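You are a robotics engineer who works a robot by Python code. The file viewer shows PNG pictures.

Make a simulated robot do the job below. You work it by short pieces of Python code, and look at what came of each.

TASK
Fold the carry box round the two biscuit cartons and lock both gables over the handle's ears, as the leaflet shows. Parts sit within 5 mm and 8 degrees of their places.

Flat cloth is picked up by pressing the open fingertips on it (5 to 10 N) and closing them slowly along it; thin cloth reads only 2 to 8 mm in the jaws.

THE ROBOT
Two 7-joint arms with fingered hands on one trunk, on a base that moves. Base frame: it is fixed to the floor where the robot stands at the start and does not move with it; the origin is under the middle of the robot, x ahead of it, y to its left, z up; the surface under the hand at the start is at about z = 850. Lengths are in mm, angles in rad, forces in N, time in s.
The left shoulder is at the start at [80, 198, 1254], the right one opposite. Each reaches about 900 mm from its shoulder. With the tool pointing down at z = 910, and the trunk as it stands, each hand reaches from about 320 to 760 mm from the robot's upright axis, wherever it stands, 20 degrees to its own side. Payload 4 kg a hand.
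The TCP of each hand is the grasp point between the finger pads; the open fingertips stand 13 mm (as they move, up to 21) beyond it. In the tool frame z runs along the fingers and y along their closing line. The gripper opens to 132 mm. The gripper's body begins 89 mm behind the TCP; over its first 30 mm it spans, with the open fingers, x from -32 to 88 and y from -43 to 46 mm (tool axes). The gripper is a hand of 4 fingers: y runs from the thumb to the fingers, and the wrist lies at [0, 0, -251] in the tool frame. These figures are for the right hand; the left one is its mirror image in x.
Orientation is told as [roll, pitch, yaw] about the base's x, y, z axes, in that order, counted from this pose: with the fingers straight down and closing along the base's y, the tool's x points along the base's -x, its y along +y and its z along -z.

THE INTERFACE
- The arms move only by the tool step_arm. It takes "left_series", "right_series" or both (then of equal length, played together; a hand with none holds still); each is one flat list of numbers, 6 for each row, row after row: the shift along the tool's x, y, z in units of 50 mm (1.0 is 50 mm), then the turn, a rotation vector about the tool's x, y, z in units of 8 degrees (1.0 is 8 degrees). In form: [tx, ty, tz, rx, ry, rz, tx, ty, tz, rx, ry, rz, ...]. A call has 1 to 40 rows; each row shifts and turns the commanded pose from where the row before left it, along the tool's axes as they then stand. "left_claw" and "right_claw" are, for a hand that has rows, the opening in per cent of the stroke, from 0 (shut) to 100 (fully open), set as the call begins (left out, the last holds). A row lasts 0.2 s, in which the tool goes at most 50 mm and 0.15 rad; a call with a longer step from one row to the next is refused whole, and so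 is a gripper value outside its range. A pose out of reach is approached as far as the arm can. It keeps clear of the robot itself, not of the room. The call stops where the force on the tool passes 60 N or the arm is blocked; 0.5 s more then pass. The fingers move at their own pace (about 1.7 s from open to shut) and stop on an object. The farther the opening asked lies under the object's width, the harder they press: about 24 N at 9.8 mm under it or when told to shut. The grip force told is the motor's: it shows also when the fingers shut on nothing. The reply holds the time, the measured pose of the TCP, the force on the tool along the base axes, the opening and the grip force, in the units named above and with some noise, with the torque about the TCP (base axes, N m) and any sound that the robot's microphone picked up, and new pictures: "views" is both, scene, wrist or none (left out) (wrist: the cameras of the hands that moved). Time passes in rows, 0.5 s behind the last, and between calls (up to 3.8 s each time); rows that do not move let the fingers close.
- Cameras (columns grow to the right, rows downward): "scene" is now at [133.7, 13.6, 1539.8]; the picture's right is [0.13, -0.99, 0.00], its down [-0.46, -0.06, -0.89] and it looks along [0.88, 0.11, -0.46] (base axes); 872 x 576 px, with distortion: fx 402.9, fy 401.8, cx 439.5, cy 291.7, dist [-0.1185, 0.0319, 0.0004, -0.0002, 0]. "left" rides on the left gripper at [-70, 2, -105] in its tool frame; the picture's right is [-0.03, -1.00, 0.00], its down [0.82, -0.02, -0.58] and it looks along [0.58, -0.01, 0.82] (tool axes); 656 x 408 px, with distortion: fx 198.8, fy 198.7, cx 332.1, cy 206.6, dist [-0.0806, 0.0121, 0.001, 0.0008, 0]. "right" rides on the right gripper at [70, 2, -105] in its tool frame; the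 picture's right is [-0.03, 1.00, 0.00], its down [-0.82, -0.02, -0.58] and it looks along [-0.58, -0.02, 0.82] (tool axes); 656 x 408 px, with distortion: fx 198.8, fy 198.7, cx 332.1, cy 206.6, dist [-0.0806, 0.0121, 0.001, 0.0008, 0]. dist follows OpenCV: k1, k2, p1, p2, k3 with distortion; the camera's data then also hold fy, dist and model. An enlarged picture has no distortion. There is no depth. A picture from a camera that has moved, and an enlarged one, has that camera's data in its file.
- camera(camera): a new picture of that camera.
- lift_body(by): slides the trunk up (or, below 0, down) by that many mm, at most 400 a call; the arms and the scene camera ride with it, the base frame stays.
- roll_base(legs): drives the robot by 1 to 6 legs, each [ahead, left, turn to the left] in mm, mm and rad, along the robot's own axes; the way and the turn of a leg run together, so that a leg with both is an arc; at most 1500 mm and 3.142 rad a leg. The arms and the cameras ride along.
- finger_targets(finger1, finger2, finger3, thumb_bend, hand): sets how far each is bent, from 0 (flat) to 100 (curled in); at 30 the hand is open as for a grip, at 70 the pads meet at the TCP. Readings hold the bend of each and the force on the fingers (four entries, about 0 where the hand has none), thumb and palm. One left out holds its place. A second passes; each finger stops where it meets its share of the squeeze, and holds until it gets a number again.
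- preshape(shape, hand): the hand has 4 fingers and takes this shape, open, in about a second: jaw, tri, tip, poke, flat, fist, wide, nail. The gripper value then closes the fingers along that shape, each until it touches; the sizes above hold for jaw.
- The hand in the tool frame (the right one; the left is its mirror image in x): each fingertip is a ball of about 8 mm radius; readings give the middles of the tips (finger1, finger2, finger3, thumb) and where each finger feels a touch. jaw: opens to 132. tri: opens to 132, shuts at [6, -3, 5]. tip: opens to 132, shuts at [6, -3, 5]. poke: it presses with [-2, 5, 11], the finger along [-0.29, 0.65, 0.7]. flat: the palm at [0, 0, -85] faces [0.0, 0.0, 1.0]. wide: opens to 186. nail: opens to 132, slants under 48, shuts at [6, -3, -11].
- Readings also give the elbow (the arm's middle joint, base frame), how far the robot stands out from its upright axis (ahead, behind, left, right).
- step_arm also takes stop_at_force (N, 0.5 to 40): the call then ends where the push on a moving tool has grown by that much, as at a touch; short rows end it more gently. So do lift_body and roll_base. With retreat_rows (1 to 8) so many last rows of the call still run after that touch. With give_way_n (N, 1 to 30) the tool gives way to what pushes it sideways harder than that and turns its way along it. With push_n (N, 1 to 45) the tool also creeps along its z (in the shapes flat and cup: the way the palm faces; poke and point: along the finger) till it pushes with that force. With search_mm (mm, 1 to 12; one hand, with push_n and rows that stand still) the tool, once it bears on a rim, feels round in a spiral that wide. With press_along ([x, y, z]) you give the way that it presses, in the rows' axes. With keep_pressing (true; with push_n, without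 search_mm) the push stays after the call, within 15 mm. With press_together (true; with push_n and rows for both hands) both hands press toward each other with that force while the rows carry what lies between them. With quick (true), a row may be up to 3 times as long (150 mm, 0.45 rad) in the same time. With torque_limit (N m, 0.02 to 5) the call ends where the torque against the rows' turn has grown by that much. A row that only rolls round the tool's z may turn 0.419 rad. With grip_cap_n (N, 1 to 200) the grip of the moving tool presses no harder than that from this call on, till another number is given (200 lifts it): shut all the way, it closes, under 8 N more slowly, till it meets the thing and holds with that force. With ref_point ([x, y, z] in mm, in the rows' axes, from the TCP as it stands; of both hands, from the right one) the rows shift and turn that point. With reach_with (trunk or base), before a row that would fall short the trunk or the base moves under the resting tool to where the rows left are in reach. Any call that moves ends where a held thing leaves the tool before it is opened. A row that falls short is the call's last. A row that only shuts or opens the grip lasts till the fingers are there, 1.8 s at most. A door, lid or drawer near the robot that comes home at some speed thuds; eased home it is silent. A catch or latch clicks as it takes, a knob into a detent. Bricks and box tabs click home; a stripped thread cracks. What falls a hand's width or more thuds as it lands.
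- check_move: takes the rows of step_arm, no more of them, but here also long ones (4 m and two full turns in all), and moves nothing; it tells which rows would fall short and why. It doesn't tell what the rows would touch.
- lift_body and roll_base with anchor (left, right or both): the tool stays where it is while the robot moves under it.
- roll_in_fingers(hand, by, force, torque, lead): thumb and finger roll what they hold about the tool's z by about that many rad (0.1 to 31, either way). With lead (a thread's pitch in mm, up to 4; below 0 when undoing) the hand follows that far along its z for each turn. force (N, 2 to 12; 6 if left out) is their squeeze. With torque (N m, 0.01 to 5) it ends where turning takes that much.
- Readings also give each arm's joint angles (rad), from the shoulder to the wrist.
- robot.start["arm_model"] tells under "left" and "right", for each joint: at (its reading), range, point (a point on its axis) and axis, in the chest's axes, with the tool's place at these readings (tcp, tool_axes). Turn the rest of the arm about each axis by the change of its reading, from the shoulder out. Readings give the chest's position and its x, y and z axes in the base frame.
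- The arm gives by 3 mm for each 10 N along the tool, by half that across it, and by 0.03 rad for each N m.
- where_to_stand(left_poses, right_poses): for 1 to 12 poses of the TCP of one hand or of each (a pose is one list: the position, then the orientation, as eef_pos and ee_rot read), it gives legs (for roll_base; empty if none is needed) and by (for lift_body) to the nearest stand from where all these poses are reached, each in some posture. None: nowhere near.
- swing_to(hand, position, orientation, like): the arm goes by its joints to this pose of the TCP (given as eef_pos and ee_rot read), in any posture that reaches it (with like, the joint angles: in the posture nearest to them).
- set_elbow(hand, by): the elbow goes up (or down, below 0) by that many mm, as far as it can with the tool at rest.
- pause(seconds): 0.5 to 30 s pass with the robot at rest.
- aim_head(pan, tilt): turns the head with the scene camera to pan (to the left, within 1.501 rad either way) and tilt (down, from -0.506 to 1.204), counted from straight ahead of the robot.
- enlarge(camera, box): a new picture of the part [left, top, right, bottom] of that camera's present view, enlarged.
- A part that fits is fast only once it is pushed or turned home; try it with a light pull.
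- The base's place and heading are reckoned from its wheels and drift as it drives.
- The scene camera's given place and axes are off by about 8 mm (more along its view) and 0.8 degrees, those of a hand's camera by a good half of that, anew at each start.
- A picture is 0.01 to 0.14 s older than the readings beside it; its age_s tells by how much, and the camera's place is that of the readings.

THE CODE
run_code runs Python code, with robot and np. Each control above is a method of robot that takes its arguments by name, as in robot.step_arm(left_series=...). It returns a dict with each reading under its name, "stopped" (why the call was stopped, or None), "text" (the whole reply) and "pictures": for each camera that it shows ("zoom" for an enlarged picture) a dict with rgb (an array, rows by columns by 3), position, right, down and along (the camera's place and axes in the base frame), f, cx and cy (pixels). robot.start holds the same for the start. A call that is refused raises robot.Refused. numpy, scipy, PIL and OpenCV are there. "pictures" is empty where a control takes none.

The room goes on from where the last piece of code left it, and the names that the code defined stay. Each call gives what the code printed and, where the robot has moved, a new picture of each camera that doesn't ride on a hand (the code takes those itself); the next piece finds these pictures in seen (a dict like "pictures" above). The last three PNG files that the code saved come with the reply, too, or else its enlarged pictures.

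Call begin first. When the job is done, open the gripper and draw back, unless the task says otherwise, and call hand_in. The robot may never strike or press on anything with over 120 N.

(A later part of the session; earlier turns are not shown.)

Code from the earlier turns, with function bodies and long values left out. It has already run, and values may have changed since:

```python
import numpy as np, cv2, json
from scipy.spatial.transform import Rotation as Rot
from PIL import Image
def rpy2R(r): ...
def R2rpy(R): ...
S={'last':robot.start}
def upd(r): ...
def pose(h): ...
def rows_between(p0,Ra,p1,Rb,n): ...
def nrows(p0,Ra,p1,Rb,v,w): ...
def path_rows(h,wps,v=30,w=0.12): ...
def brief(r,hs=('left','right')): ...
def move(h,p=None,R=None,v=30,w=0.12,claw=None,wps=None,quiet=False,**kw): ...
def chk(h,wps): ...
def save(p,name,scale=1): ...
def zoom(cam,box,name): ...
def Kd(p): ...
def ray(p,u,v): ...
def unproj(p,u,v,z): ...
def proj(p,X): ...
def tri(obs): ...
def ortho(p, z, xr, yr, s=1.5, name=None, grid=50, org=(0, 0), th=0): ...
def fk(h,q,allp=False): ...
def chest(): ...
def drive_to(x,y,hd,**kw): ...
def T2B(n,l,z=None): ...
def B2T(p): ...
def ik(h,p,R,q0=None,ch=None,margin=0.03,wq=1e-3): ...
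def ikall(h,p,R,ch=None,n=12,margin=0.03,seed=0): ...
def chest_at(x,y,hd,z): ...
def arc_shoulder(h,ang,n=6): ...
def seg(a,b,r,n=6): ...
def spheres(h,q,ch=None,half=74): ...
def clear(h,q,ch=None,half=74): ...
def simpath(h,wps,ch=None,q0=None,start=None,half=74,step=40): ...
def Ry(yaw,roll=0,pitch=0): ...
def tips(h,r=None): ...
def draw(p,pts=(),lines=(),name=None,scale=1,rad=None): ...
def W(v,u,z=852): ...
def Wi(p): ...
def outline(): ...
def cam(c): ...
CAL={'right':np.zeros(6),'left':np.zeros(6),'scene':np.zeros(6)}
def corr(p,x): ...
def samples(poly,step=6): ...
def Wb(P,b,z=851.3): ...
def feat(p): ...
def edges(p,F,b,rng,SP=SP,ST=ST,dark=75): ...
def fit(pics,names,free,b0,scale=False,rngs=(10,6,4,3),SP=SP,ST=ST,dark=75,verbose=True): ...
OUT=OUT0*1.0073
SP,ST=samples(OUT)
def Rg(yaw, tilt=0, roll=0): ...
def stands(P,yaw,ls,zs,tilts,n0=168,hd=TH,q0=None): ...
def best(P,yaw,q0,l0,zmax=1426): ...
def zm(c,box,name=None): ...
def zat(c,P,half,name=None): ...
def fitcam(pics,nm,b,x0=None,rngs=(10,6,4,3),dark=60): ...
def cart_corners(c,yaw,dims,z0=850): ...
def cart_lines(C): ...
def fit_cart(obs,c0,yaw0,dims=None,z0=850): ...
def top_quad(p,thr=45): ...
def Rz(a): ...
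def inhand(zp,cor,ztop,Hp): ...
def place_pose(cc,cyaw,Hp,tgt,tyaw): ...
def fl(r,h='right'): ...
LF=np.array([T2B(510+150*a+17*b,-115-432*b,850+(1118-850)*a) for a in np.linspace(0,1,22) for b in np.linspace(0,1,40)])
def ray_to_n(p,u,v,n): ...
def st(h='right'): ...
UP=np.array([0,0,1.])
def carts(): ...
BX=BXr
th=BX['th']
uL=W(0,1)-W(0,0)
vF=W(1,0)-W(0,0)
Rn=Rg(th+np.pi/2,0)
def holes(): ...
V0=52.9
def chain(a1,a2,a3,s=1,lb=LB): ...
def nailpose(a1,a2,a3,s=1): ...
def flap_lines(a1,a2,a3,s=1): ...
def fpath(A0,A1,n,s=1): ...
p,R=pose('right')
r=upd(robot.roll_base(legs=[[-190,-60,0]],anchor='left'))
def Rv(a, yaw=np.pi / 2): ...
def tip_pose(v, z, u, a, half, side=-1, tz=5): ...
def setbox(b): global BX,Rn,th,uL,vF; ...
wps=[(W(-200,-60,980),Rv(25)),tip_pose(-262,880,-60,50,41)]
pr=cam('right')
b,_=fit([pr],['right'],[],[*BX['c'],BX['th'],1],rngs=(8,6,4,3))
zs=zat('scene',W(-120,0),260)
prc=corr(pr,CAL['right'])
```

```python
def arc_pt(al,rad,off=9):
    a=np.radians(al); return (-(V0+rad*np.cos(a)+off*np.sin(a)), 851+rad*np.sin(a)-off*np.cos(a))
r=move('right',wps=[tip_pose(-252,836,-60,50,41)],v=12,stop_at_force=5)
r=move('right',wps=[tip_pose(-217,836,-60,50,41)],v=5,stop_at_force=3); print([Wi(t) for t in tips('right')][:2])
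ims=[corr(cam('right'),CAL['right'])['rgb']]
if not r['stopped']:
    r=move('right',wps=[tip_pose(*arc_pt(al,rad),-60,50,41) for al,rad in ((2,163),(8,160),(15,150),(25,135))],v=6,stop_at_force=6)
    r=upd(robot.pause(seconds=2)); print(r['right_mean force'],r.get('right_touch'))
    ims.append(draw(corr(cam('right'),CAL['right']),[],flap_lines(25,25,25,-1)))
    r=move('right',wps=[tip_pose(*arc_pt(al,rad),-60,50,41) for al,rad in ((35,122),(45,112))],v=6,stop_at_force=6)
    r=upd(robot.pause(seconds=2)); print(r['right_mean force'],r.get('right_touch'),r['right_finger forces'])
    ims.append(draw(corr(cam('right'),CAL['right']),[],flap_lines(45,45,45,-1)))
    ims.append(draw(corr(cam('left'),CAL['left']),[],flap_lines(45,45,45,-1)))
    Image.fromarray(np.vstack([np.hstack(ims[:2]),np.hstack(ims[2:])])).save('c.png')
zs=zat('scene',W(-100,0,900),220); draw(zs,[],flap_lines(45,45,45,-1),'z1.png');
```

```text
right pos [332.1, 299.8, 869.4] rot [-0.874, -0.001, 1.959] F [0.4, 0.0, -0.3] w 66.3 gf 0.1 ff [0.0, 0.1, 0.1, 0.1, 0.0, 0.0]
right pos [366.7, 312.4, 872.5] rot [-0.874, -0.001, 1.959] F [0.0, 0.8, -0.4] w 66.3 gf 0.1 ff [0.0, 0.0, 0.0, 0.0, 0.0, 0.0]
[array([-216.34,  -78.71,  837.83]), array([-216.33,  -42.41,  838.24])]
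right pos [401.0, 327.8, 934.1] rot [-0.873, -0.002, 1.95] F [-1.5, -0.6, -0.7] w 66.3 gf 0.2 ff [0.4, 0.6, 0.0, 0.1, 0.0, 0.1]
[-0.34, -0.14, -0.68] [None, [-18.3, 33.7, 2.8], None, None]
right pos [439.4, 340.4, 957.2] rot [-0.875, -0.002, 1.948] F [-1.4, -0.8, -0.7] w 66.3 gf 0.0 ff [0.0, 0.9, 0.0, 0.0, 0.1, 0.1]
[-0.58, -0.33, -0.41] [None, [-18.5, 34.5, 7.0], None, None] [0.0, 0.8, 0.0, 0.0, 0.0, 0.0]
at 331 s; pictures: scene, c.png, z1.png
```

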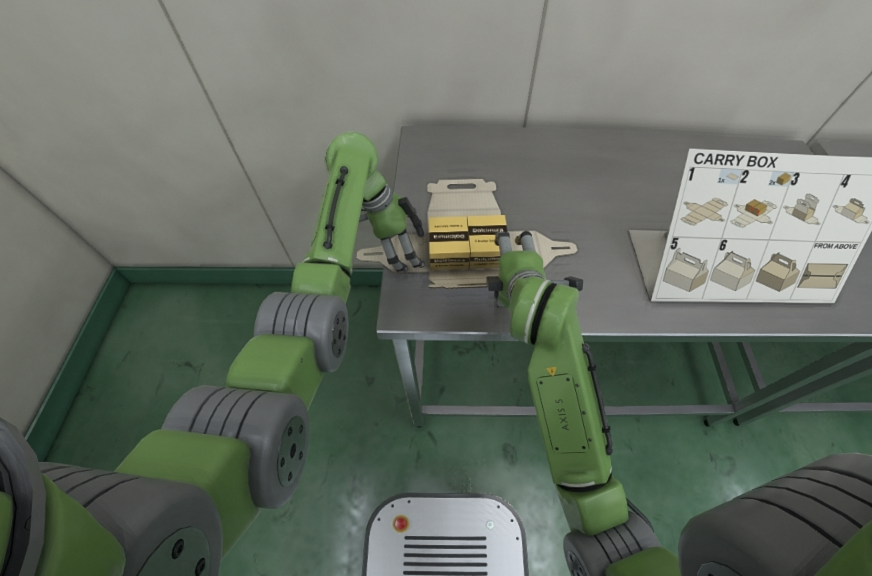

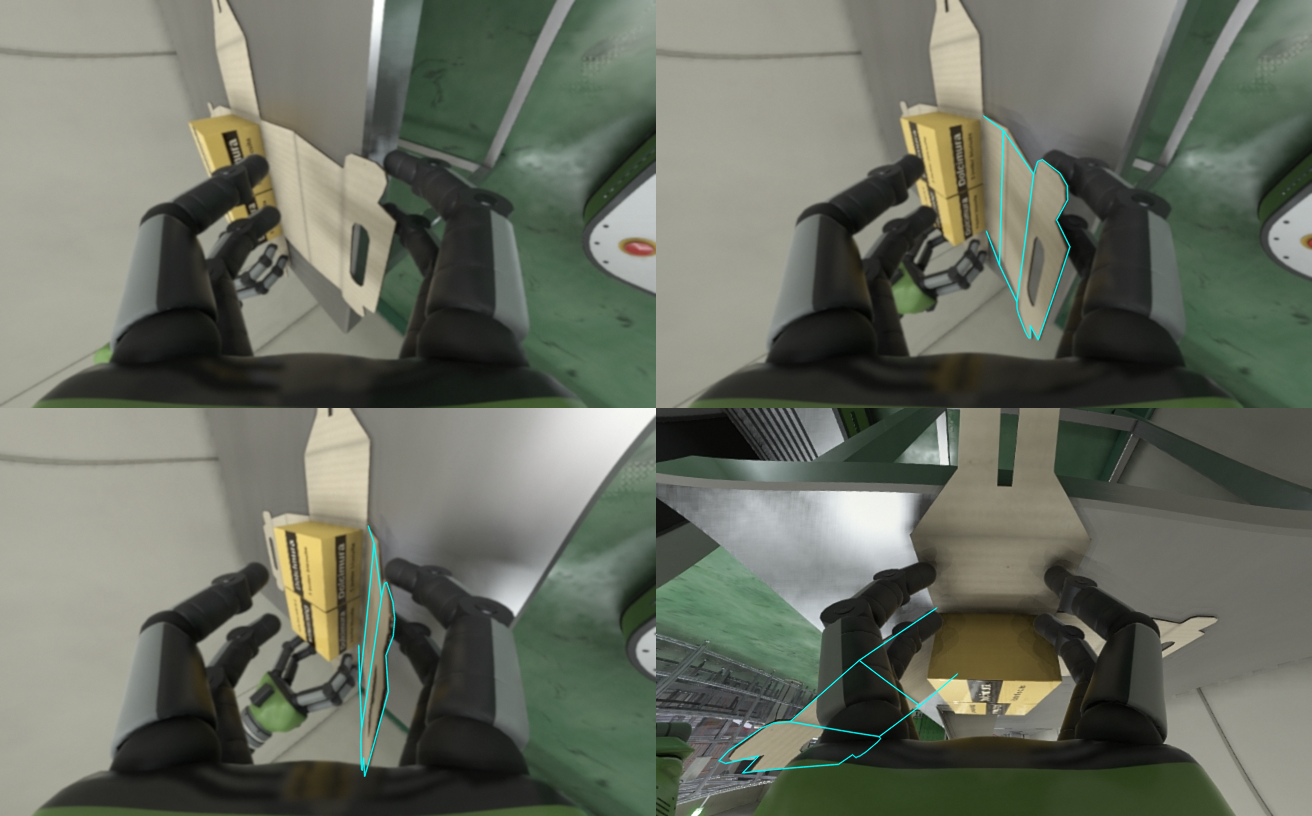

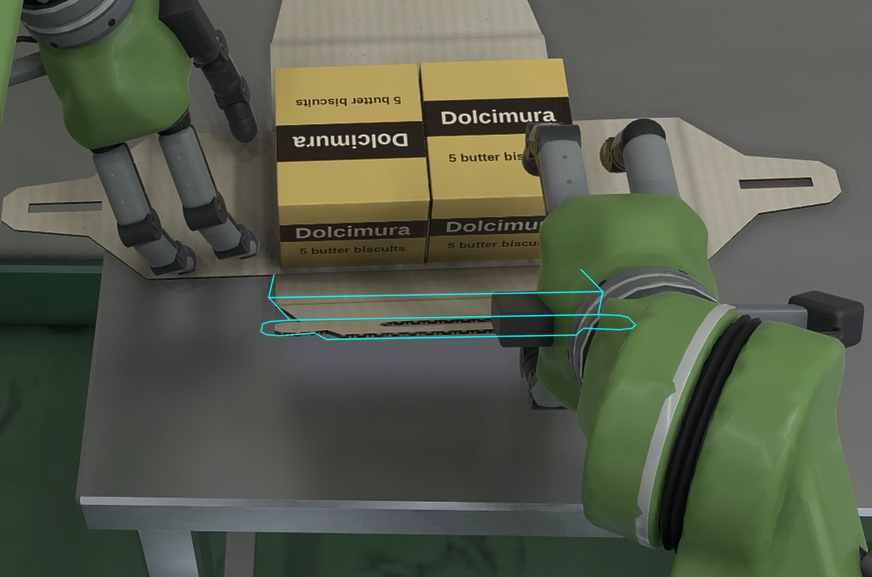

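```python
r=upd(robot.step_arm(left_series=[0]*6*5,push_n=13,keep_pressing=True)); brief(r,('left',))
r=move('right',wps=[tip_pose(*arc_pt(al,rad),-60,tl,41) for al,rad,tl in ((55,112,50),(65,112,48),(75,112,45),(85,112,42),(93,112,40))],v=6,stop_at_force=5)
r=upd(robot.pause(seconds=2)); print(r['right_mean force'],r.get('right_touch'),r['right_finger forces'],[Wi(t) for t in tips('right')][:2])
ims=[draw(corr(cam('right'),CAL['right']),[],flap_lines(93,93,93,-1))]
zs=zat('scene',W(-50,0,920),220); draw(zs,[],flap_lines(93,93,93,-1)+outline(),'z1.png')
Image.fromarray(ims[0]).resize((984,612)).save('c.png')
```

```text
left pos [472.0, 549.7, 873.7] rot [0.008, 0.343, 1.958] F [-1.1, 0.8, 13.6] w 65.8 gf 0.1 ff [12.9, 0.1, 0.1, 0.1, 1.4, 0.0]
right pos [518.8, 376.7, 994.0] rot [-0.693, 0.0, 1.957] F [-0.9, 0.7, 1.1] w 66.1 gf 0.0 ff [0.0, 0.7, 0.0, 0.1, 0.1, 0.0]
[-0.66, -0.02, 0.01] [None, [-18.6, 36.5, 9.8], None, None] [0.2, 0.5, 0.0, 0.0, 0.1, 0.0] [array([-57.51, -76.12, 964.45]), array([-57.3 , -39.52, 963.36])]
at 339 s; pictures: scene, z1.png, c.png
```

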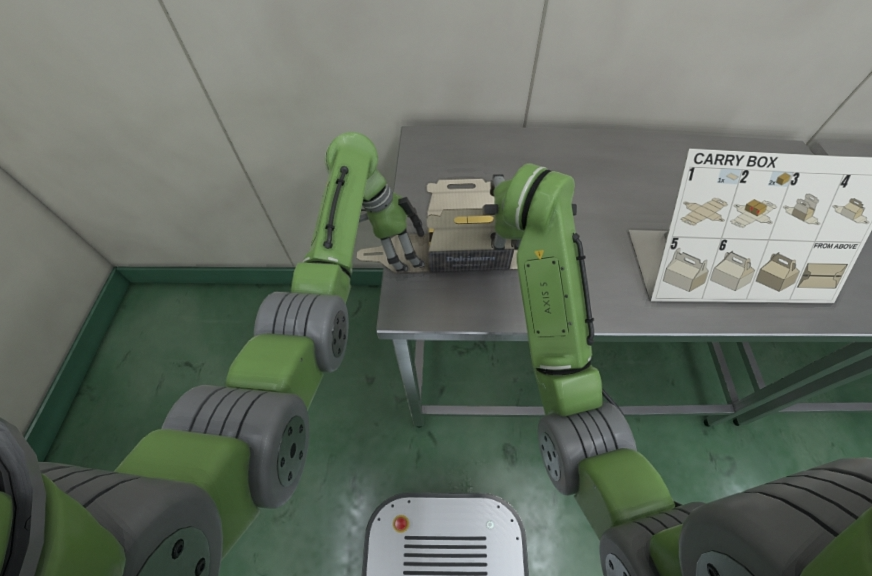

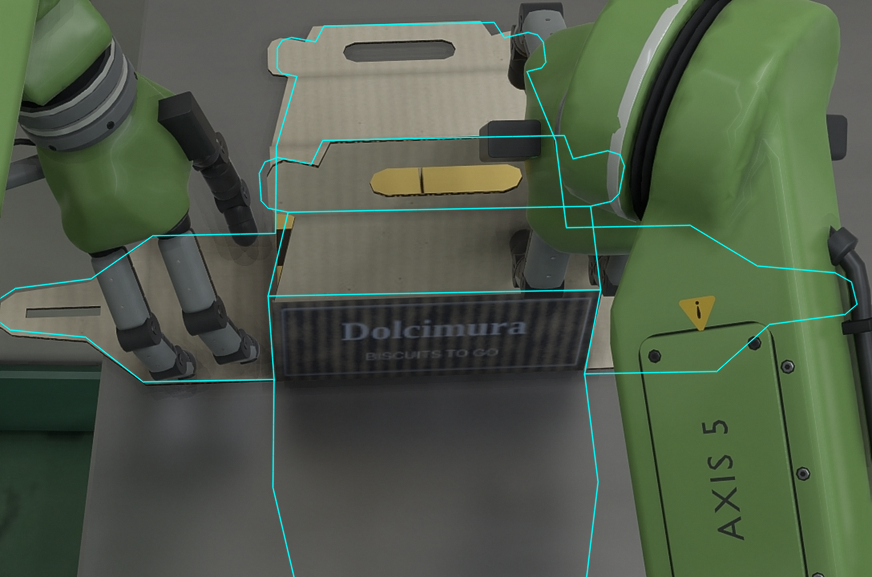

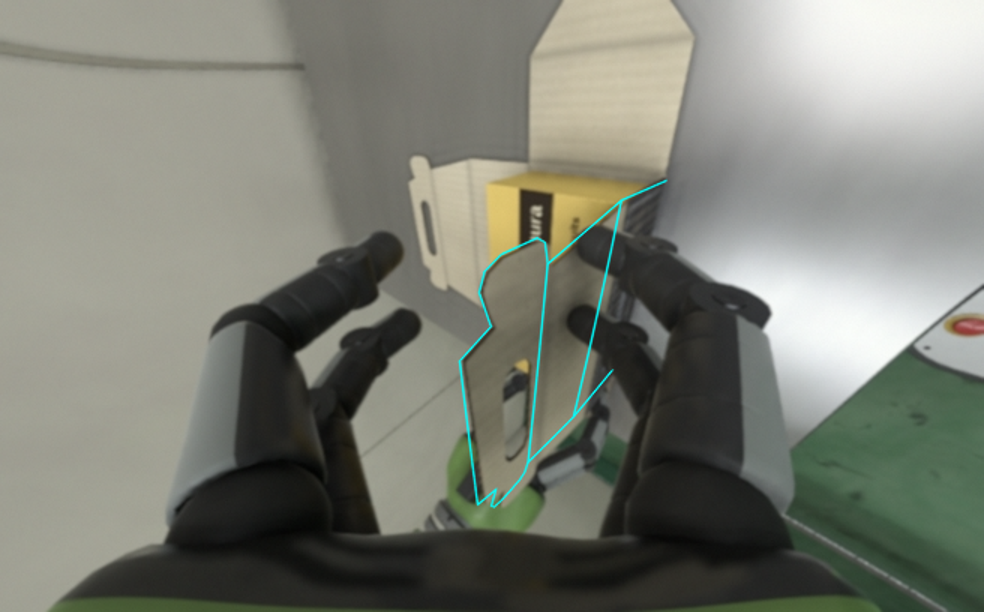

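```python
ims=[]
for al,tl in ((75,45),(55,50)):
    r=move('right',wps=[tip_pose(*arc_pt(al+10,112),-60,tl,41),tip_pose(*arc_pt(al,112),-60,tl,41)],v=8)
    r=upd(robot.pause(seconds=1)); print(r.get('right_touch'),r['right_finger forces'])
    ims.append(draw(corr(cam('right'),CAL['right']),[],flap_lines(al,al,al,-1)))
Image.fromarray(np.hstack(ims)).save('c.png')
zs=zat('scene',W(-50,0,920),220); draw(zs,[],flap_lines(55,55,55,-1),'z1.png');
```

```text
right pos [487.3, 360.0, 990.2] rot [-0.784, 0.001, 1.957] F [0.3, 0.0, 0.4] w 66.0 gf 0.0 ff [0.0, 0.2, 0.1, 0.0, 0.0, 0.0]
None [0.1, 0.1, 0.0, 0.0, 0.0, 0.1]
right pos [452.3, 348.7, 971.8] rot [-0.874, 0.006, 1.956] F [0.3, -0.2, 0.3] w 66.0 gf 0.1 ff [0.0, 0.0, 0.0, 0.1, 0.0, 0.1]
None [0.0, 0.0, 0.0, 0.0, 0.1, 0.0]
at 344 s; pictures: scene, c.png, z1.png
```

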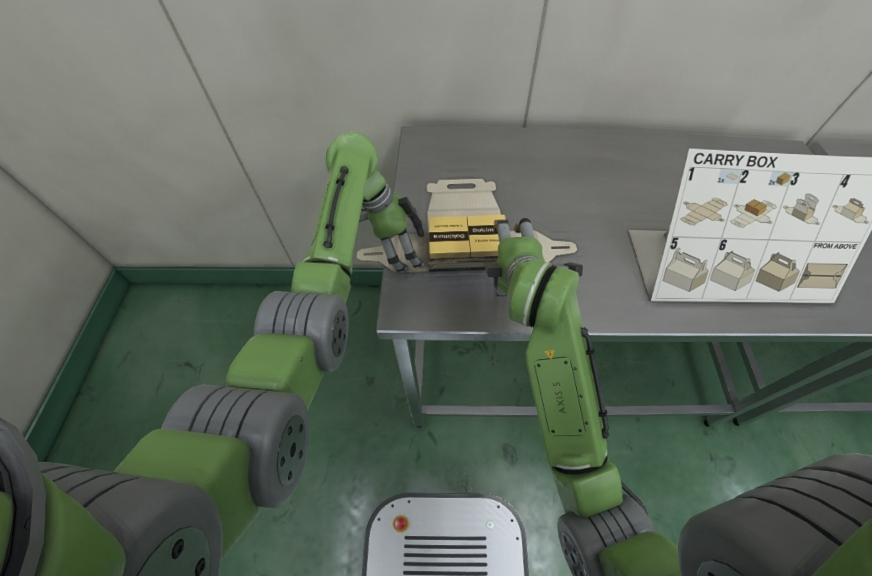

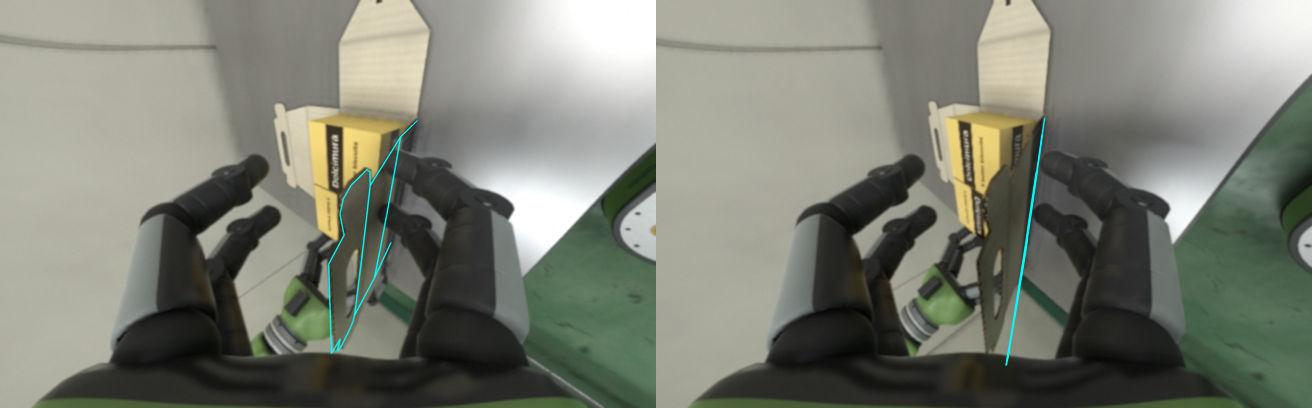

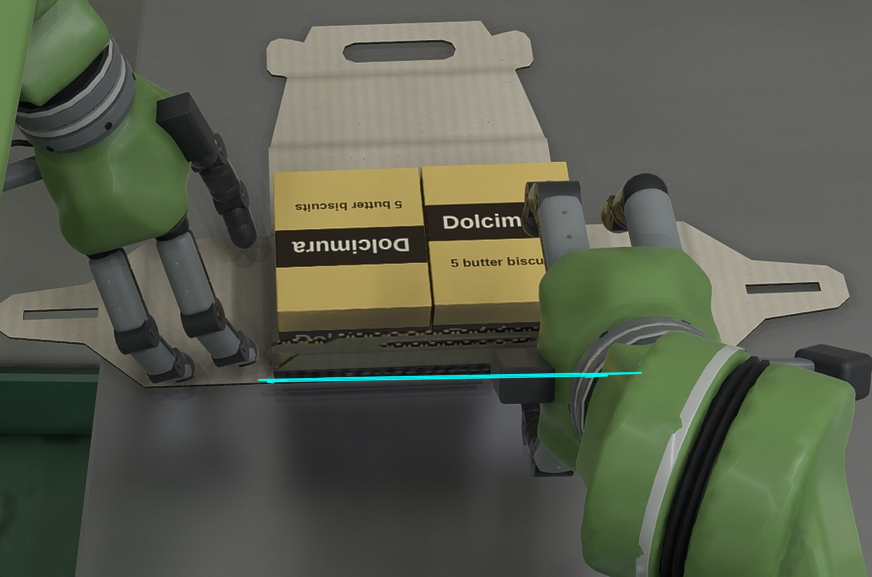

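```python
p,R=pose('right')
move('right',wps=[(p-uL*90,R)],v=15,stop_at_force=4)
upd(robot.pause(seconds=0.5)); prc=corr(cam('right'),CAL['right']); draw(prc,[],flap_lines(63,63,63,-1),'c.png',1.5)
move('right',wps=[(W(-90,-170,1010),Rv(20)),(W(-40,-170,1010),Rn)],v=25)
r=upd(robot.roll_base(legs=[[186,60,0]],anchor='left')); brief(r); print(r['robot x, y, heading'],B2T(np.array(r['robot x, y, heading'][:2])),r['chest position'])
r=upd(robot.preshape(shape='nail',hand='right'))
r=upd(robot.step_arm(right_series=[0]*6*2,right_claw=15))
```

```text
right pos [484.6, 262.8, 970.8] rot [-0.872, 0.006, 1.957] F [1.1, 1.0, -0.2] w 66.0 gf 0.1 ff [0.0, 0.1, 0.0, 0.0, 0.1, 0.0]
right pos [551.1, 268.5, 1011.7] rot [-0.002, -0.004, 1.951] F [-1.3, -0.6, -0.3] w 66.0 gf 0.0 ff [0.0, 0.0, 0.0, 0.1, 0.0, 0.1]
left pos [471.1, 548.9, 872.7] rot [0.006, 0.348, 1.958] F [1.0, 0.8, 14.1] w 65.4 gf 0.1 ff [13.3, 0.0, 0.0, 0.1, 0.4, 0.1]
right pos [702.1, 390.2, 1011.3] rot [-0.003, -0.004, 1.951] F [0.9, -0.1, 1.0] w 66.0 gf 0.0 ff [0.1, 0.0, 0.0, 0.0, 0.0, 0.0]
[44.4, 375.7, 0.347] [160.12 342.76] [47.9, 379.7, 1303.0]
at 359 s; pictures: scene, c.png
```

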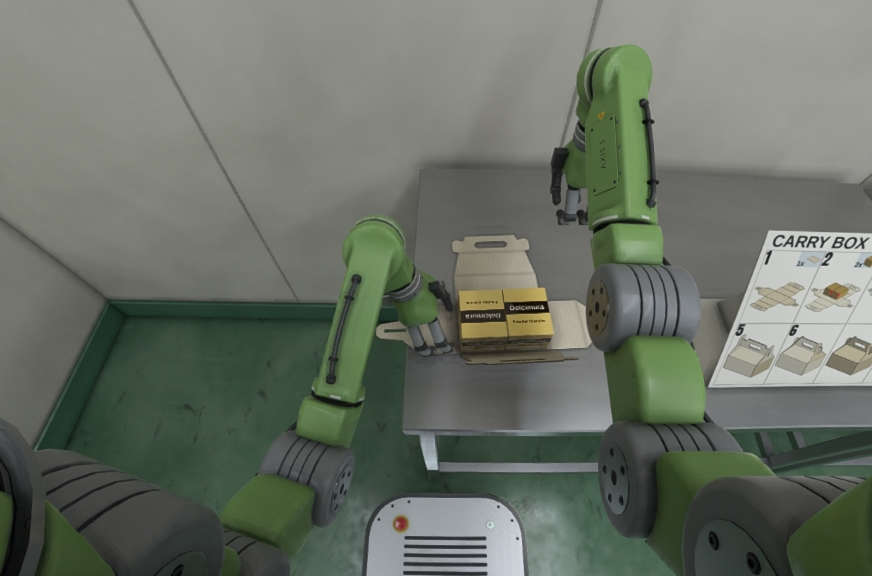

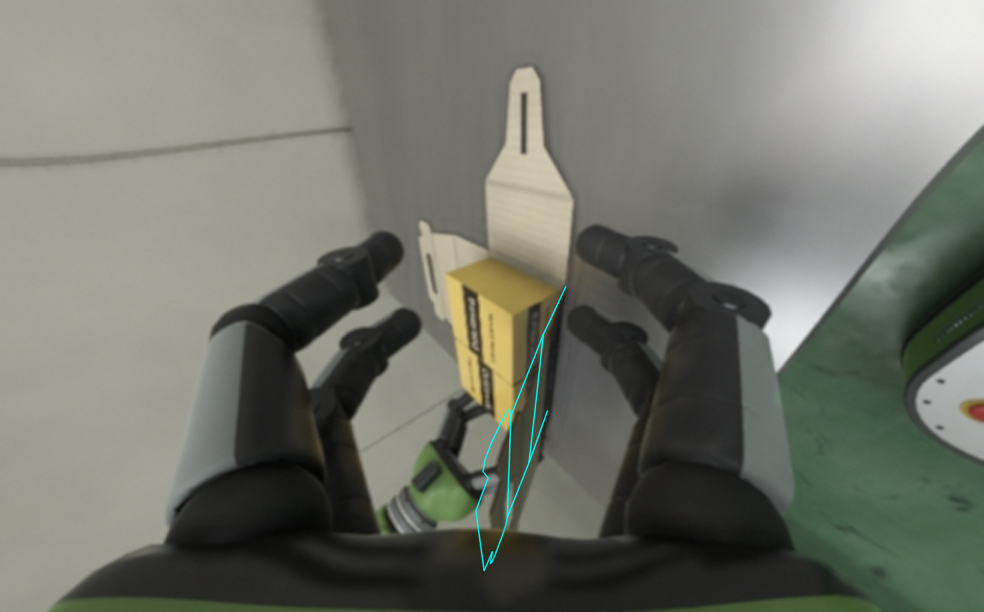

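```python
mk=SP[:,0]>-50
mk2=mk&~((np.abs(SP[:,1])<110)&(SP[:,0]<100))
zs=zat('scene',W(20,0,870),300)
b,_=fit([zs['raw']],['scene'],[],[*BX['c'],BX['th'],1],rngs=(8,6,3,2),dark=60,SP=SP[mk2],ST=ST[mk2]); setbox(b)
draw(zs,[],outline()+carts(),'z1.png')
zs2=zat('scene',W(-90,0,930),130,'z2.png'); draw(zs2,[],flap_lines(60,60,60,-1),'z3.png');
```

```text
n [61] medres 0.39 b [523.85 440.3 ] [635.61 253.54] th 0.4100 scale 1.0000 {}
at 359 s; pictures: z1.png, z2.png, z3.png
```

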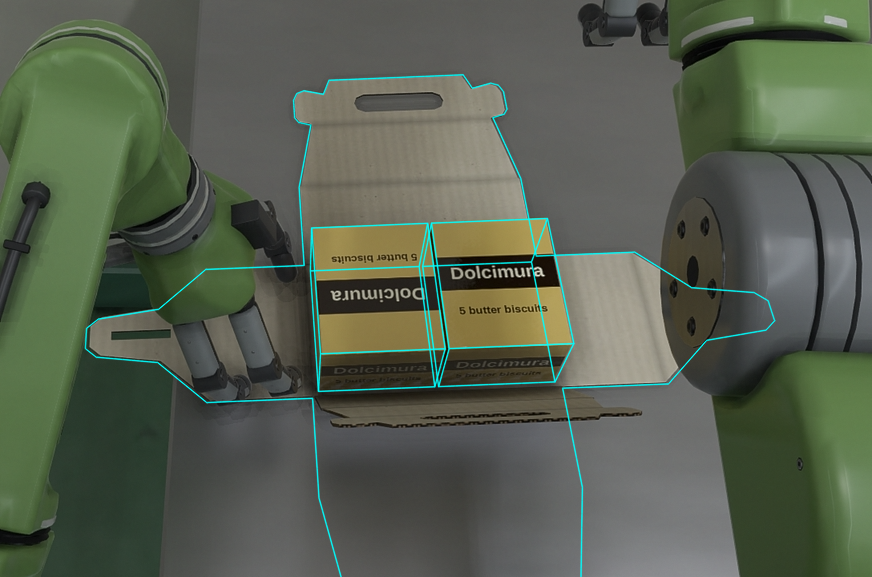

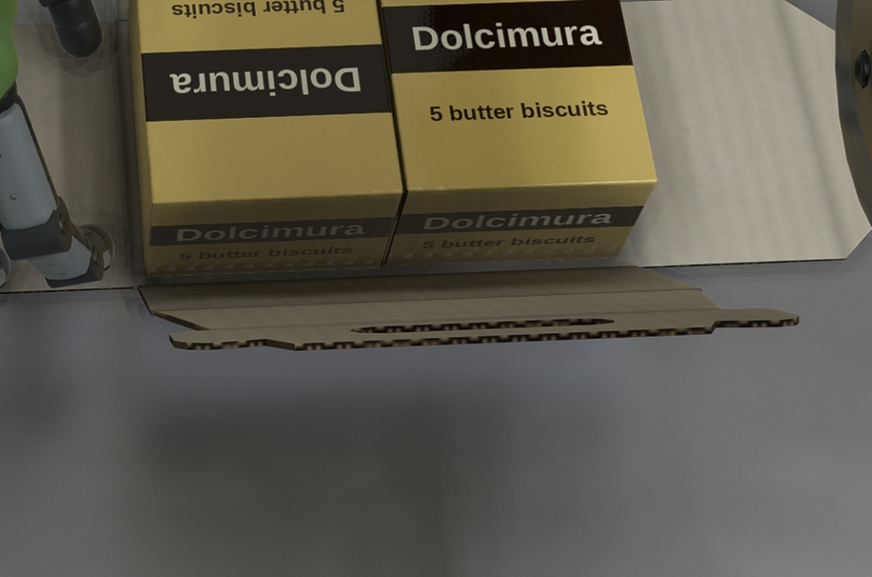

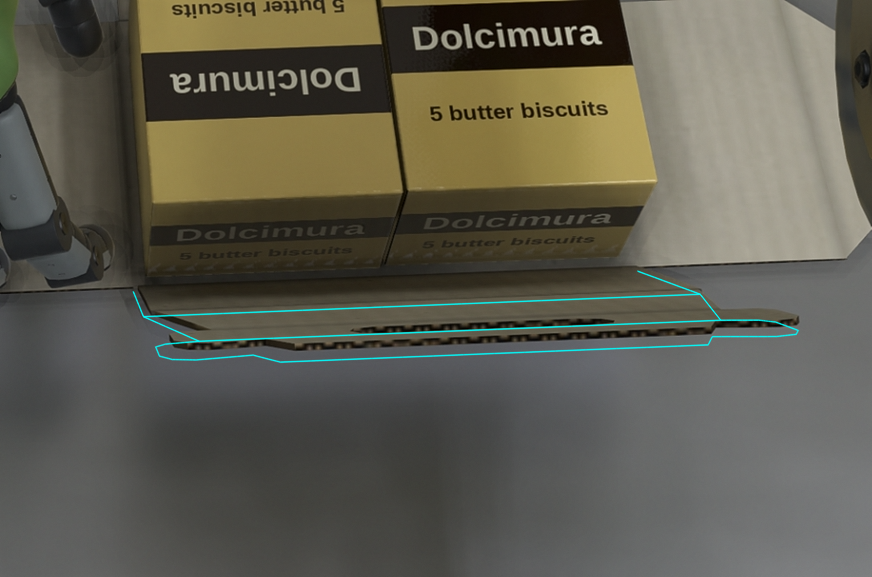

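```python
LF0=LF.copy()
def flap_pts(a1,a2,a3,s):
    P=chain(a1,a2,a3,s,46); Q=np.vstack([np.linspace(P[i],P[i+1],4) for i in range(3)])
    return np.array([W(v,u,z) for v,z in Q for u in np.linspace(-85,85,9)])
LF=np.vstack([LF0,flap_pts(61,61,61,-1)])
wps=[(W(200,-60,950),Rn),(W(220.5,0,900),Rn)]
simpath('right',wps+[(W(220.5,0,848),Rn)]+fpath((0,0,0),(60,60,60),6),half=20); r=chk('right',wps+[(W(220.5,0,848),Rn)])
if 'every row' in r['text']:
    move('right',wps=wps,v=25); move('right',W(220.5,0,880),Rn,v=10); upd(robot.pause(seconds=0.5)); st()
    mk3=SP[:,0]>125
    pr=cam('right'); b,_=fit([pr],['right'],[],[*BX['c'],BX['th'],1],rngs=(8,6,4,3),SP=SP[mk3],ST=ST[mk3])
    draw(corr(pr,CAL['right']),tips('right'),[Wb(OUT,b)],'c.png',1.5,rad=8)
```

```text
-> [840. 212. 950.] q [-0.07  0.8   0.44  0.57  2.32  2.27 -0.81] err 0 0.00 clear leaflet,wall,table [ 97. 185. 132.]
  -> [855. 274. 900.] q [-0.17  1.06  0.08  0.44  2.52  1.93 -0.52] err 0 0.00 clear leaflet,wall,table [107. 170.  82.]
  -> [855. 274. 848.] q [-0.17  1.25 -0.21  0.33  2.66  1.62 -0.37] err 2 0.01 clear leaflet,wall,table [136. 170.  31.]
  -> [854. 274. 877.] q [-0.18  0.78  0.08  0.9   2.49  1.94 -0.51] err 0 0.00 clear leaflet,wall,table [ 39. 175.  48.]
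  -> [847. 274. 905.] q [-0.19  0.56  0.19  1.2   2.46  1.96 -0.52] err 0 0.00 clear leaflet,wall,table [  4. 188.  83.]
  -> [836. 273. 932.] q [-0.2   0.38  0.25  1.44  2.46  1.89 -0.48] err 0 0.00 clear leaflet,wall,table [-16. 207. 115.]
  -> [819. 271. 956.] q [-0.22  0.22  0.28  1.65  2.49  1.77 -0.41] err 0 0.00 clear leaflet,wall,table [-24. 228. 102.]
  -> [799. 269. 978.] q [-0.24  0.08  0.28  1.84  2.52  1.59 -0.32] err 0 0.00 clear leaflet,wall,table [-16. 248.  97.]
  -> [775. 267. 995.] q [-0.27 -0.06  0.24  2.    2.56  1.35 -0.19] err 0 0.00 clear leaflet,wall,table [  7. 272.  94.]
right hand would fall short: row 3 (row 3: the arm is stretched; short by 10.0 mm and 0.0 rad; the last pose is in reach with the trunk moved by -50.0 mm; with reach_with the robot looks for a place from which the rows are in reach)
right fingertips at the last pose, as now bent (base frame): [[718.0, 505.0, 859.0], [704.0, 538.0, 859.0], [735.0, 552.0, 859.0], [750.0, 519.0, 859.0]]
at 359 s; pictures: scene
```

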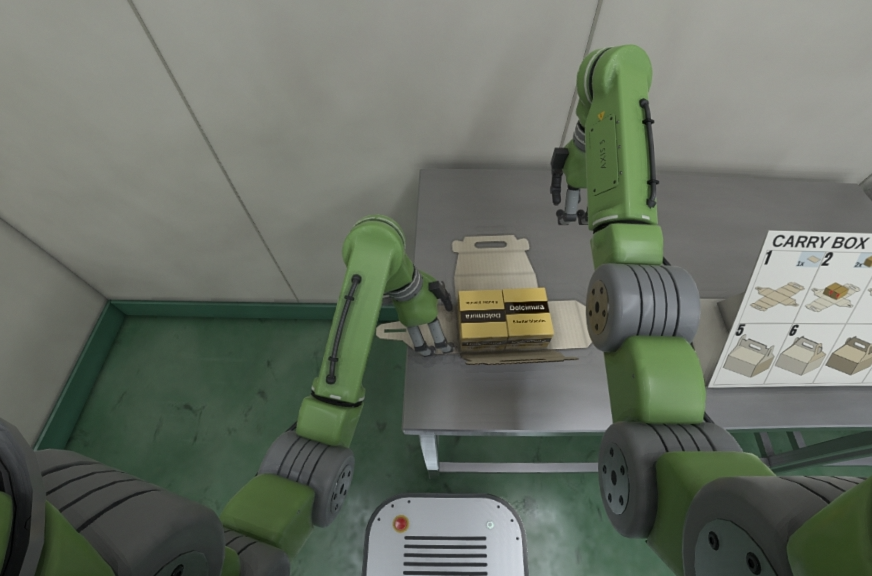

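```python
r=upd(robot.roll_base(legs=[[10,10,0]],anchor='left')); print(r['stopped'],B2T(np.array(r['robot x, y, heading'][:2])))
move('right',wps=wps,v=25); st()
r=upd(robot.lift_body(by=-20,anchor='both')); print(r['chest position'],r['stopped']); brief(r)
r=chk('right',[(W(220.5,0,846),Rn)])
move('right',W(220.5,0,880),Rn,v=10); upd(robot.pause(seconds=0.5)); st()
mk3=SP[:,0]>125
pr=cam('right'); b,_=fit([pr],['right'],[],[*BX['c'],BX['th'],1],rngs=(8,6,4,3),SP=SP[mk3],ST=ST[mk3])
draw(corr(pr,CAL['right']),tips('right'),[Wb(OUT,b)],'c.png',1.5,rad=8);
```

```text
None [173.31 355.25]
right pos [726.9, 529.7, 899.4] rot [-0.001, -0.003, 1.974] F [0.7, -0.2, -0.1] w 19.3 gf 0.0 ff [0.1, 0.1, 0.0, 0.0, 0.1, 0.0]
   q [-0.154, 0.894, 0.234, 0.536, 2.461, 2.04, -0.581] chest z 1302.8 clear [104. 141.  82.] T [856.46 274.67 899.4 ]
[53.1, 394.0, 1285.7] None
left pos [471.2, 550.4, 873.7] rot [0.005, 0.349, 1.959] F [1.7, 0.1, 14.1] w 66.1 gf 0.1 ff [11.9, 0.1, 0.1, 0.1, 2.1, 0.0]
right pos [727.1, 530.6, 899.0] rot [-0.003, -0.003, 1.974] F [0.3, -0.5, -0.4] w 19.3 gf 0.1 ff [0.1, 0.0, 0.0, 0.0, 0.0, 0.0]
every row is in reach
right fingertips at the last pose, as now bent (base frame): [[717.0, 504.0, 857.0], [702.0, 536.0, 857.0], [735.0, 551.0, 857.0], [749.0, 518.0, 856.0]]
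right pos [725.9, 527.6, 879.9] rot [-0.003, 0.003, 1.982] F [-0.5, -0.3, 0.0] w 19.3 gf 0.1 ff [0.0, 0.0, 0.0, 0.0, 0.1, 0.1]
   q [-0.154, 0.909, 0.192, 0.565, 2.445, 2.058, -0.6] chest z 1285.8 clear [ 85. 145.  62.] T [855.93 272.11 879.  ]
n [26] medres 0.05 b [521.2  435.77] [631.67 250.08] th 0.4228 scale 1.0000 {}
at 365 s; pictures: scene, c.png
```

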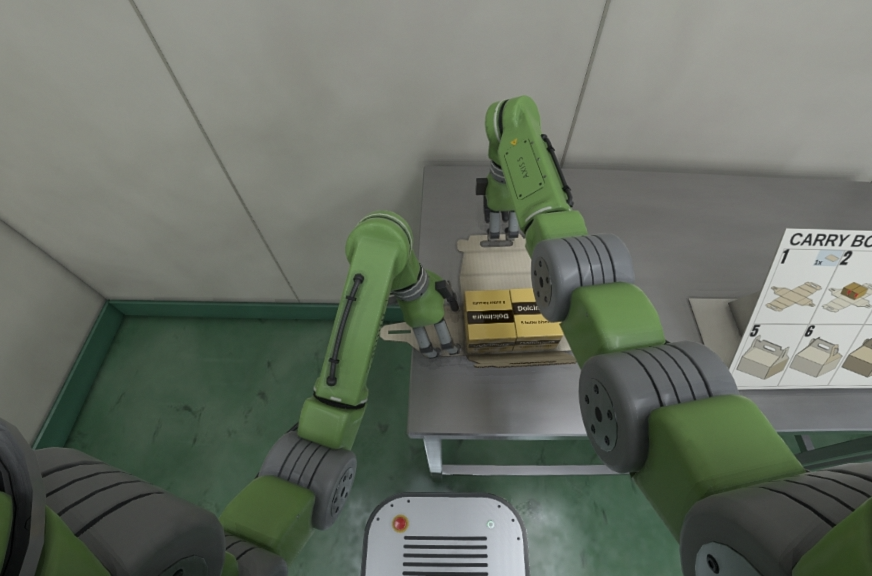

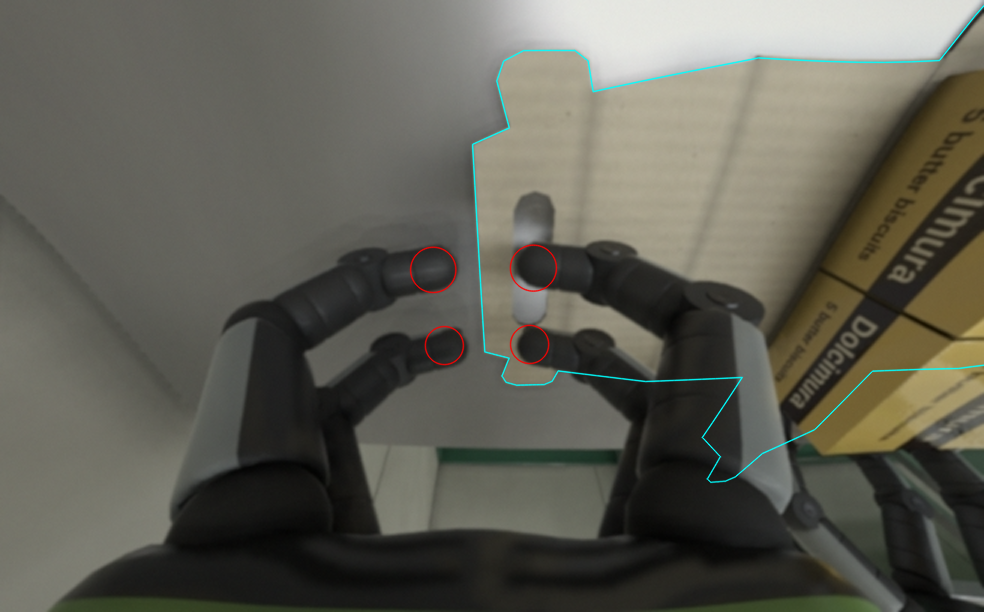

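```python
setbox(b)
r=upd(robot.step_arm(left_series=[0]*6*5,push_n=4,keep_pressing=True)); brief(r,('left',))
r=move('right',W(220.8,0,858),Rn,v=6)
r=move('right',W(220.8,0,845),Rn,v=2,stop_at_force=2.5); print(r.get('right_touch'))
r=upd(robot.step_arm(right_series=[0]*6*4,push_n=3)); brief(r,('right',)); print([Wi(t) for t in tips('right')])
r=upd(robot.step_arm(right_series=[0]*6*8,push_n=3,right_claw=0,grip_cap_n=6)); brief(r,('right',)); fl(r); print(r.get('right_touch'))
def turn_about(h,pt,axis,deg,step=1.5,**kw):
    p,R=pose(h); n=int(np.ceil(abs(deg)/step)); rv=R.T@axis*(deg/n)/8
    r=upd(robot.step_arm(**{h+'_series':[0,0,0,*map(float,rv)]*n},ref_point=[float(x) for x in R.T@(pt-p)],**kw)); brief(r,(h,)); return r
HF=W(V0,0,850.5)
def ang_now():
    p,R=pose('right'); d=Wi(p-R[:,2]*3.3)-Wi(HF); return np.degrees(np.arctan2(d[2],d[0])),np.hypot(d[0],d[2]),np.degrees(np.arcsin(R[:,2]@vF))
print(ang_now())
if r['right_gripper_width']>7:
    r=turn_about('right',HF,-uL,8,step=1.0); fl(r); st(); print(ang_now())
save(cam('right'),'c.png',1.5)
```

```text
left pos [469.6, 551.9, 871.7] rot [0.003, 0.35, 1.961] F [2.4, -0.8, 6.8] w 66.2 gf 0.0 ff [7.0, 0.1, 0.1, 0.0, 0.1, 0.0]
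right pos [720.9, 525.7, 858.4] rot [0.003, -0.003, 1.997] F [-0.4, 0.1, -0.1] w 19.3 gf 0.1 ff [0.1, 0.0, 0.1, 0.1, 0.0, 0.0]
right pos [721.7, 527.8, 848.4] rot [-0.006, -0.002, 1.996] F [-0.8, -0.5, -1.1] w 19.3 gf 0.1 ff [0.1, 0.0, 0.0, 0.0, 0.0, 0.0]
STOPPED stopped in row 7 (right hand): the force on the tool changed by as much as was asked; the commanded pose now lies on the row's line, as far along as the tool got
None
right pos [722.3, 527.3, 847.0] rot [-0.007, -0.001, 1.996] F [0.0, 1.3, 3.3] w 19.5 gf 0.0 ff [0.4, 1.6, 0.0, 0.0, 1.0, 0.0]
[array([202.61, -17.61, 858.25]), array([202.63,  18.39, 857.39]), array([238.53,  18.78, 857.64]), array([238.51, -16.32, 857.71])]
right pos [722.5, 527.0, 846.7] rot [-0.006, -0.001, 1.992] F [0.1, -0.5, 2.5] w 11.3 gf 6.0 ff [5.2, 5.3, 6.7, 0.0, 4.4, 0.0]
   tips [[17.9, 12.3, -11.2], [-18.2, 12.2, -11.0], [-18.0, -14.1, -10.4], [17.5, -14.3, -10.6]] bend [72.0, 73.0, 72.0, 57.0]
[[21.5, 8.1, -4.2], [-14.7, 6.5, -4.6], [-20.7, -10.0, -3.9], [13.1, -7.0, -4.1]]
(np.float64(-0.17045967756297822), np.float64(168.08332813809824), np.float64(0.34386743832997907))
right pos [721.9, 525.6, 869.0] rot [-0.141, 0.001, 1.988] F [2.1, 0.3, -0.3] w 10.6 gf 5.8 ff [4.1, 4.1, 6.0, 0.1, 4.5, 0.1]
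   tips [[17.9, 12.3, -11.2], [-18.2, 12.2, -11.0], [-18.0, -14.1, -10.4], [17.5, -14.3, -10.6]] bend [72.0, 73.0, 72.0, 57.0]
   q [-0.161, 0.639, 0.328, 0.834, 2.443, 2.039, -0.59] chest z 1285.5 clear [ 23. 152.  63.] T [850.42 272.35 869.  ]
(np.float64(7.447524709777324), np.float64(167.9337064545041), np.float64(8.078253764529839))
at 375 s; pictures: scene, c.png
```

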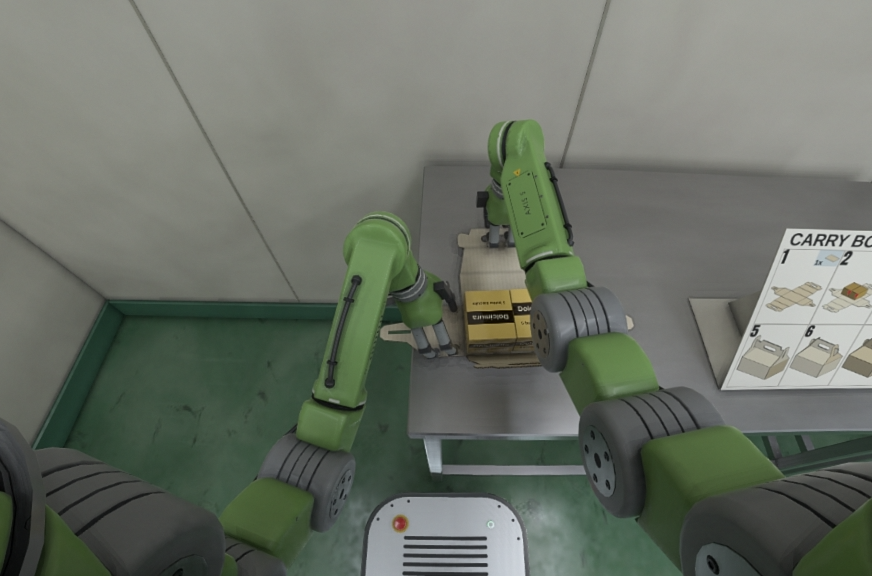

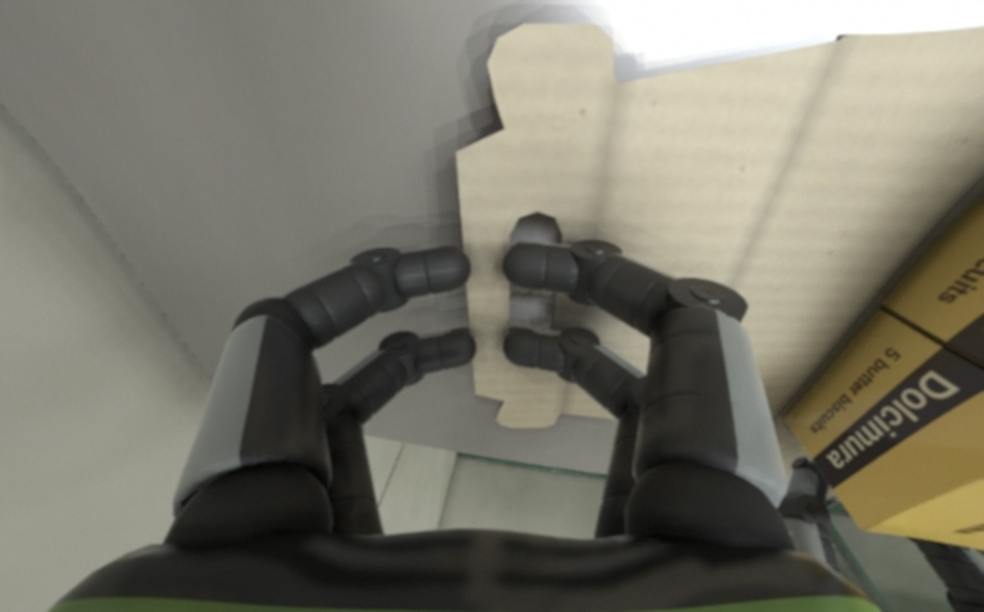

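```python
r=upd(robot.set_elbow(hand='right',by=60)); brief(r,('right',)); st(); print(ang_now())
if r['right_gripper_width']>7:
    r=turn_about('right',HF,-uL,8,step=1.0); fl(r); st(); print(ang_now())
```

```text
right pos [721.4, 526.9, 870.2] rot [-0.147, 0.002, 1.994] F [-0.2, -0.3, 0.1] w 10.5 gf 6.6 ff [4.5, 4.7, 6.1, 0.1, 3.9, 0.0]
   q [-0.162, 0.567, 0.536, 0.585, 2.531, 1.869, -0.504] chest z 1304.8 clear [ 57. 152.  63.] T [850.36 273.74 870.2 ]
(np.float64(7.849451147237841), np.float64(168.15038616719673), np.float64(8.422521748568013))
right pos [717.7, 525.9, 891.4] rot [-0.282, 0.005, 1.993] F [1.0, 0.2, 0.2] w 10.4 gf 6.0 ff [4.6, 4.2, 6.2, 0.0, 3.9, 0.0]
   tips [[17.9, 12.3, -11.2], [-18.2, 12.2, -11.0], [-18.0, -14.1, -10.4], [18.5, -13.3, -10.4]] bend [72.0, 73.0, 72.0, 57.0]
   q [-0.171, 0.356, 0.684, 0.784, 2.515, 1.868, -0.499] chest z 1304.8 clear [ 31. 157.  95.] T [846.53 273.95 891.4 ]
(np.float64(15.186398809660345), np.float64(168.23025595075558), np.float64(16.15722695880763))
at 378 s; pictures: scene
```

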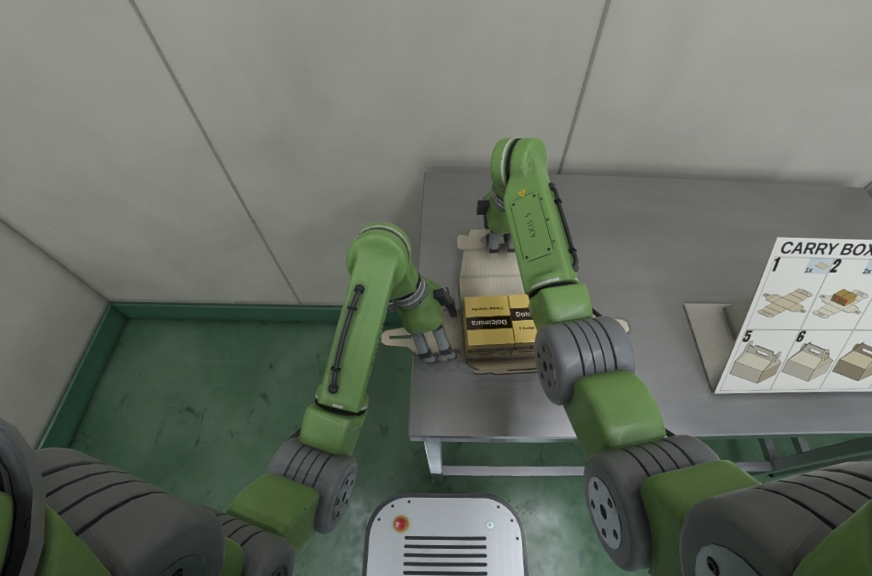

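```python
for k in range(4):
    if S['last']['right_gripper_width']<7: break
    if clear('right',S['last']['right_joint angles'])[0]<60:
        r=upd(robot.set_elbow(hand='right',by=60)); brief(r,('right',)); st()
        if r['right_gripper_width']<7: break
    r=turn_about('right',HF,-uL,9,step=1.0); st(); print(ang_now())
    if r['stopped']: break
brief(S['last'],('left',))
save(cam('right'),'c.png',1.5)
```

```text
right pos [717.8, 525.4, 891.8] rot [-0.282, 0.003, 1.992] F [0.2, 1.0, -0.5] w 10.4 gf 6.8 ff [4.9, 4.4, 5.5, 0.0, 3.9, 0.1]
   q [-0.169, 0.354, 0.684, 0.784, 2.517, 1.869, -0.497] chest z 1304.8 clear [ 30. 158.  94.] T [846.47 273.44 891.8 ]
right pos [710.3, 520.2, 916.3] rot [-0.439, 0.001, 1.988] F [-1.5, -0.6, -0.2] w 10.1 gf 6.5 ff [5.0, 5.2, 5.5, 0.0, 3.8, 0.0]
   q [-0.176, 0.155, 0.784, 1.002, 2.525, 1.813, -0.464] chest z 1304.8 clear [ 10. 170. 125.] T [837.72 270.86 916.3 ]
(np.float64(24.238447128950078), np.float64(167.55473470243138), np.float64(25.152098893593834))
right pos [710.4, 520.3, 916.5] rot [-0.439, 0.001, 1.988] F [-0.3, 1.4, -0.8] w 10.1 gf 6.0 ff [5.0, 5.1, 5.6, 0.0, 3.7, 0.0]
   q [-0.176, 0.155, 0.785, 1.002, 2.525, 1.813, -0.464] chest z 1304.8 clear [ 10. 170. 125.] T [837.84 270.93 916.5 ]
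right pos [698.6, 515.7, 940.5] rot [-0.596, -0.001, 1.99] F [0.5, 1.1, -0.6] w 10.1 gf 6.2 ff [4.3, 4.7, 6.1, 0.1, 3.6, 0.0]
   q [-0.187, -0.016, 0.834, 1.203, 2.55, 1.716, -0.414] chest z 1304.8 clear [ -1. 187. 138.] T [825.19 270.26 940.5 ]
(np.float64(33.55341185580051), np.float64(167.7739665099161), np.float64(34.14823678578786))
right pos [698.5, 515.7, 940.0] rot [-0.592, 0.0, 1.989] F [-0.4, 0.0, -0.5] w 10.3 gf 6.1 ff [4.4, 4.9, 5.9, 0.0, 3.4, 0.0]
   q [-0.187, -0.016, 0.833, 1.203, 2.55, 1.717, -0.414] chest z 1304.8 clear [ -2. 187. 138.] T [825.1  270.29 940.  ]
right pos [684.5, 510.5, 961.3] rot [-0.755, -0.004, 1.992] F [-1.0, 0.3, -1.4] w 10.5 gf 6.0 ff [4.5, 5.0, 5.1, 0.0, 3.6, 0.0]
   q [-0.201, -0.176, 0.843, 1.403, 2.585, 1.574, -0.344] chest z 1305.3 clear [  3. 209. 128.] T [810.17 269.75 961.3 ]
(np.float64(42.29814308031833), np.float64(168.20981305085462), np.float64(43.25861504428964))
right pos [684.4, 510.2, 961.7] rot [-0.755, -0.002, 1.992] F [-0.5, 0.5, -1.9] w 10.5 gf 5.9 ff [4.5, 4.9, 5.3, 0.0, 3.7, 0.1]
   q [-0.201, -0.176, 0.843, 1.403, 2.585, 1.574, -0.346] chest z 1305.4 clear [  3. 209. 129.] T [809.99 269.5  961.7 ]
right pos [665.2, 501.8, 981.5] rot [-0.915, -0.002, 1.992] F [-0.4, 0.3, -2.6] w 10.5 gf 6.1 ff [4.9, 5.4, 4.6, 0.1, 3.2, 0.0]
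   q [-0.22, -0.321, 0.819, 1.59, 2.618, 1.395, -0.257] chest z 1305.3 clear [ 22. 237. 124.] T [789.12 267.55 981.5 ]
(np.float64(52.27599829145498), np.float64(168.16410317519853), np.float64(52.425726130773036))
left pos [468.4, 552.5, 874.2] rot [-0.003, 0.347, 1.955] F [1.4, 0.1, 4.1] w 66.0 gf 0.1 ff [2.1, 0.0, 0.0, 0.1, 2.7, 0.0]
at 392 s; pictures: scene, c.png
```

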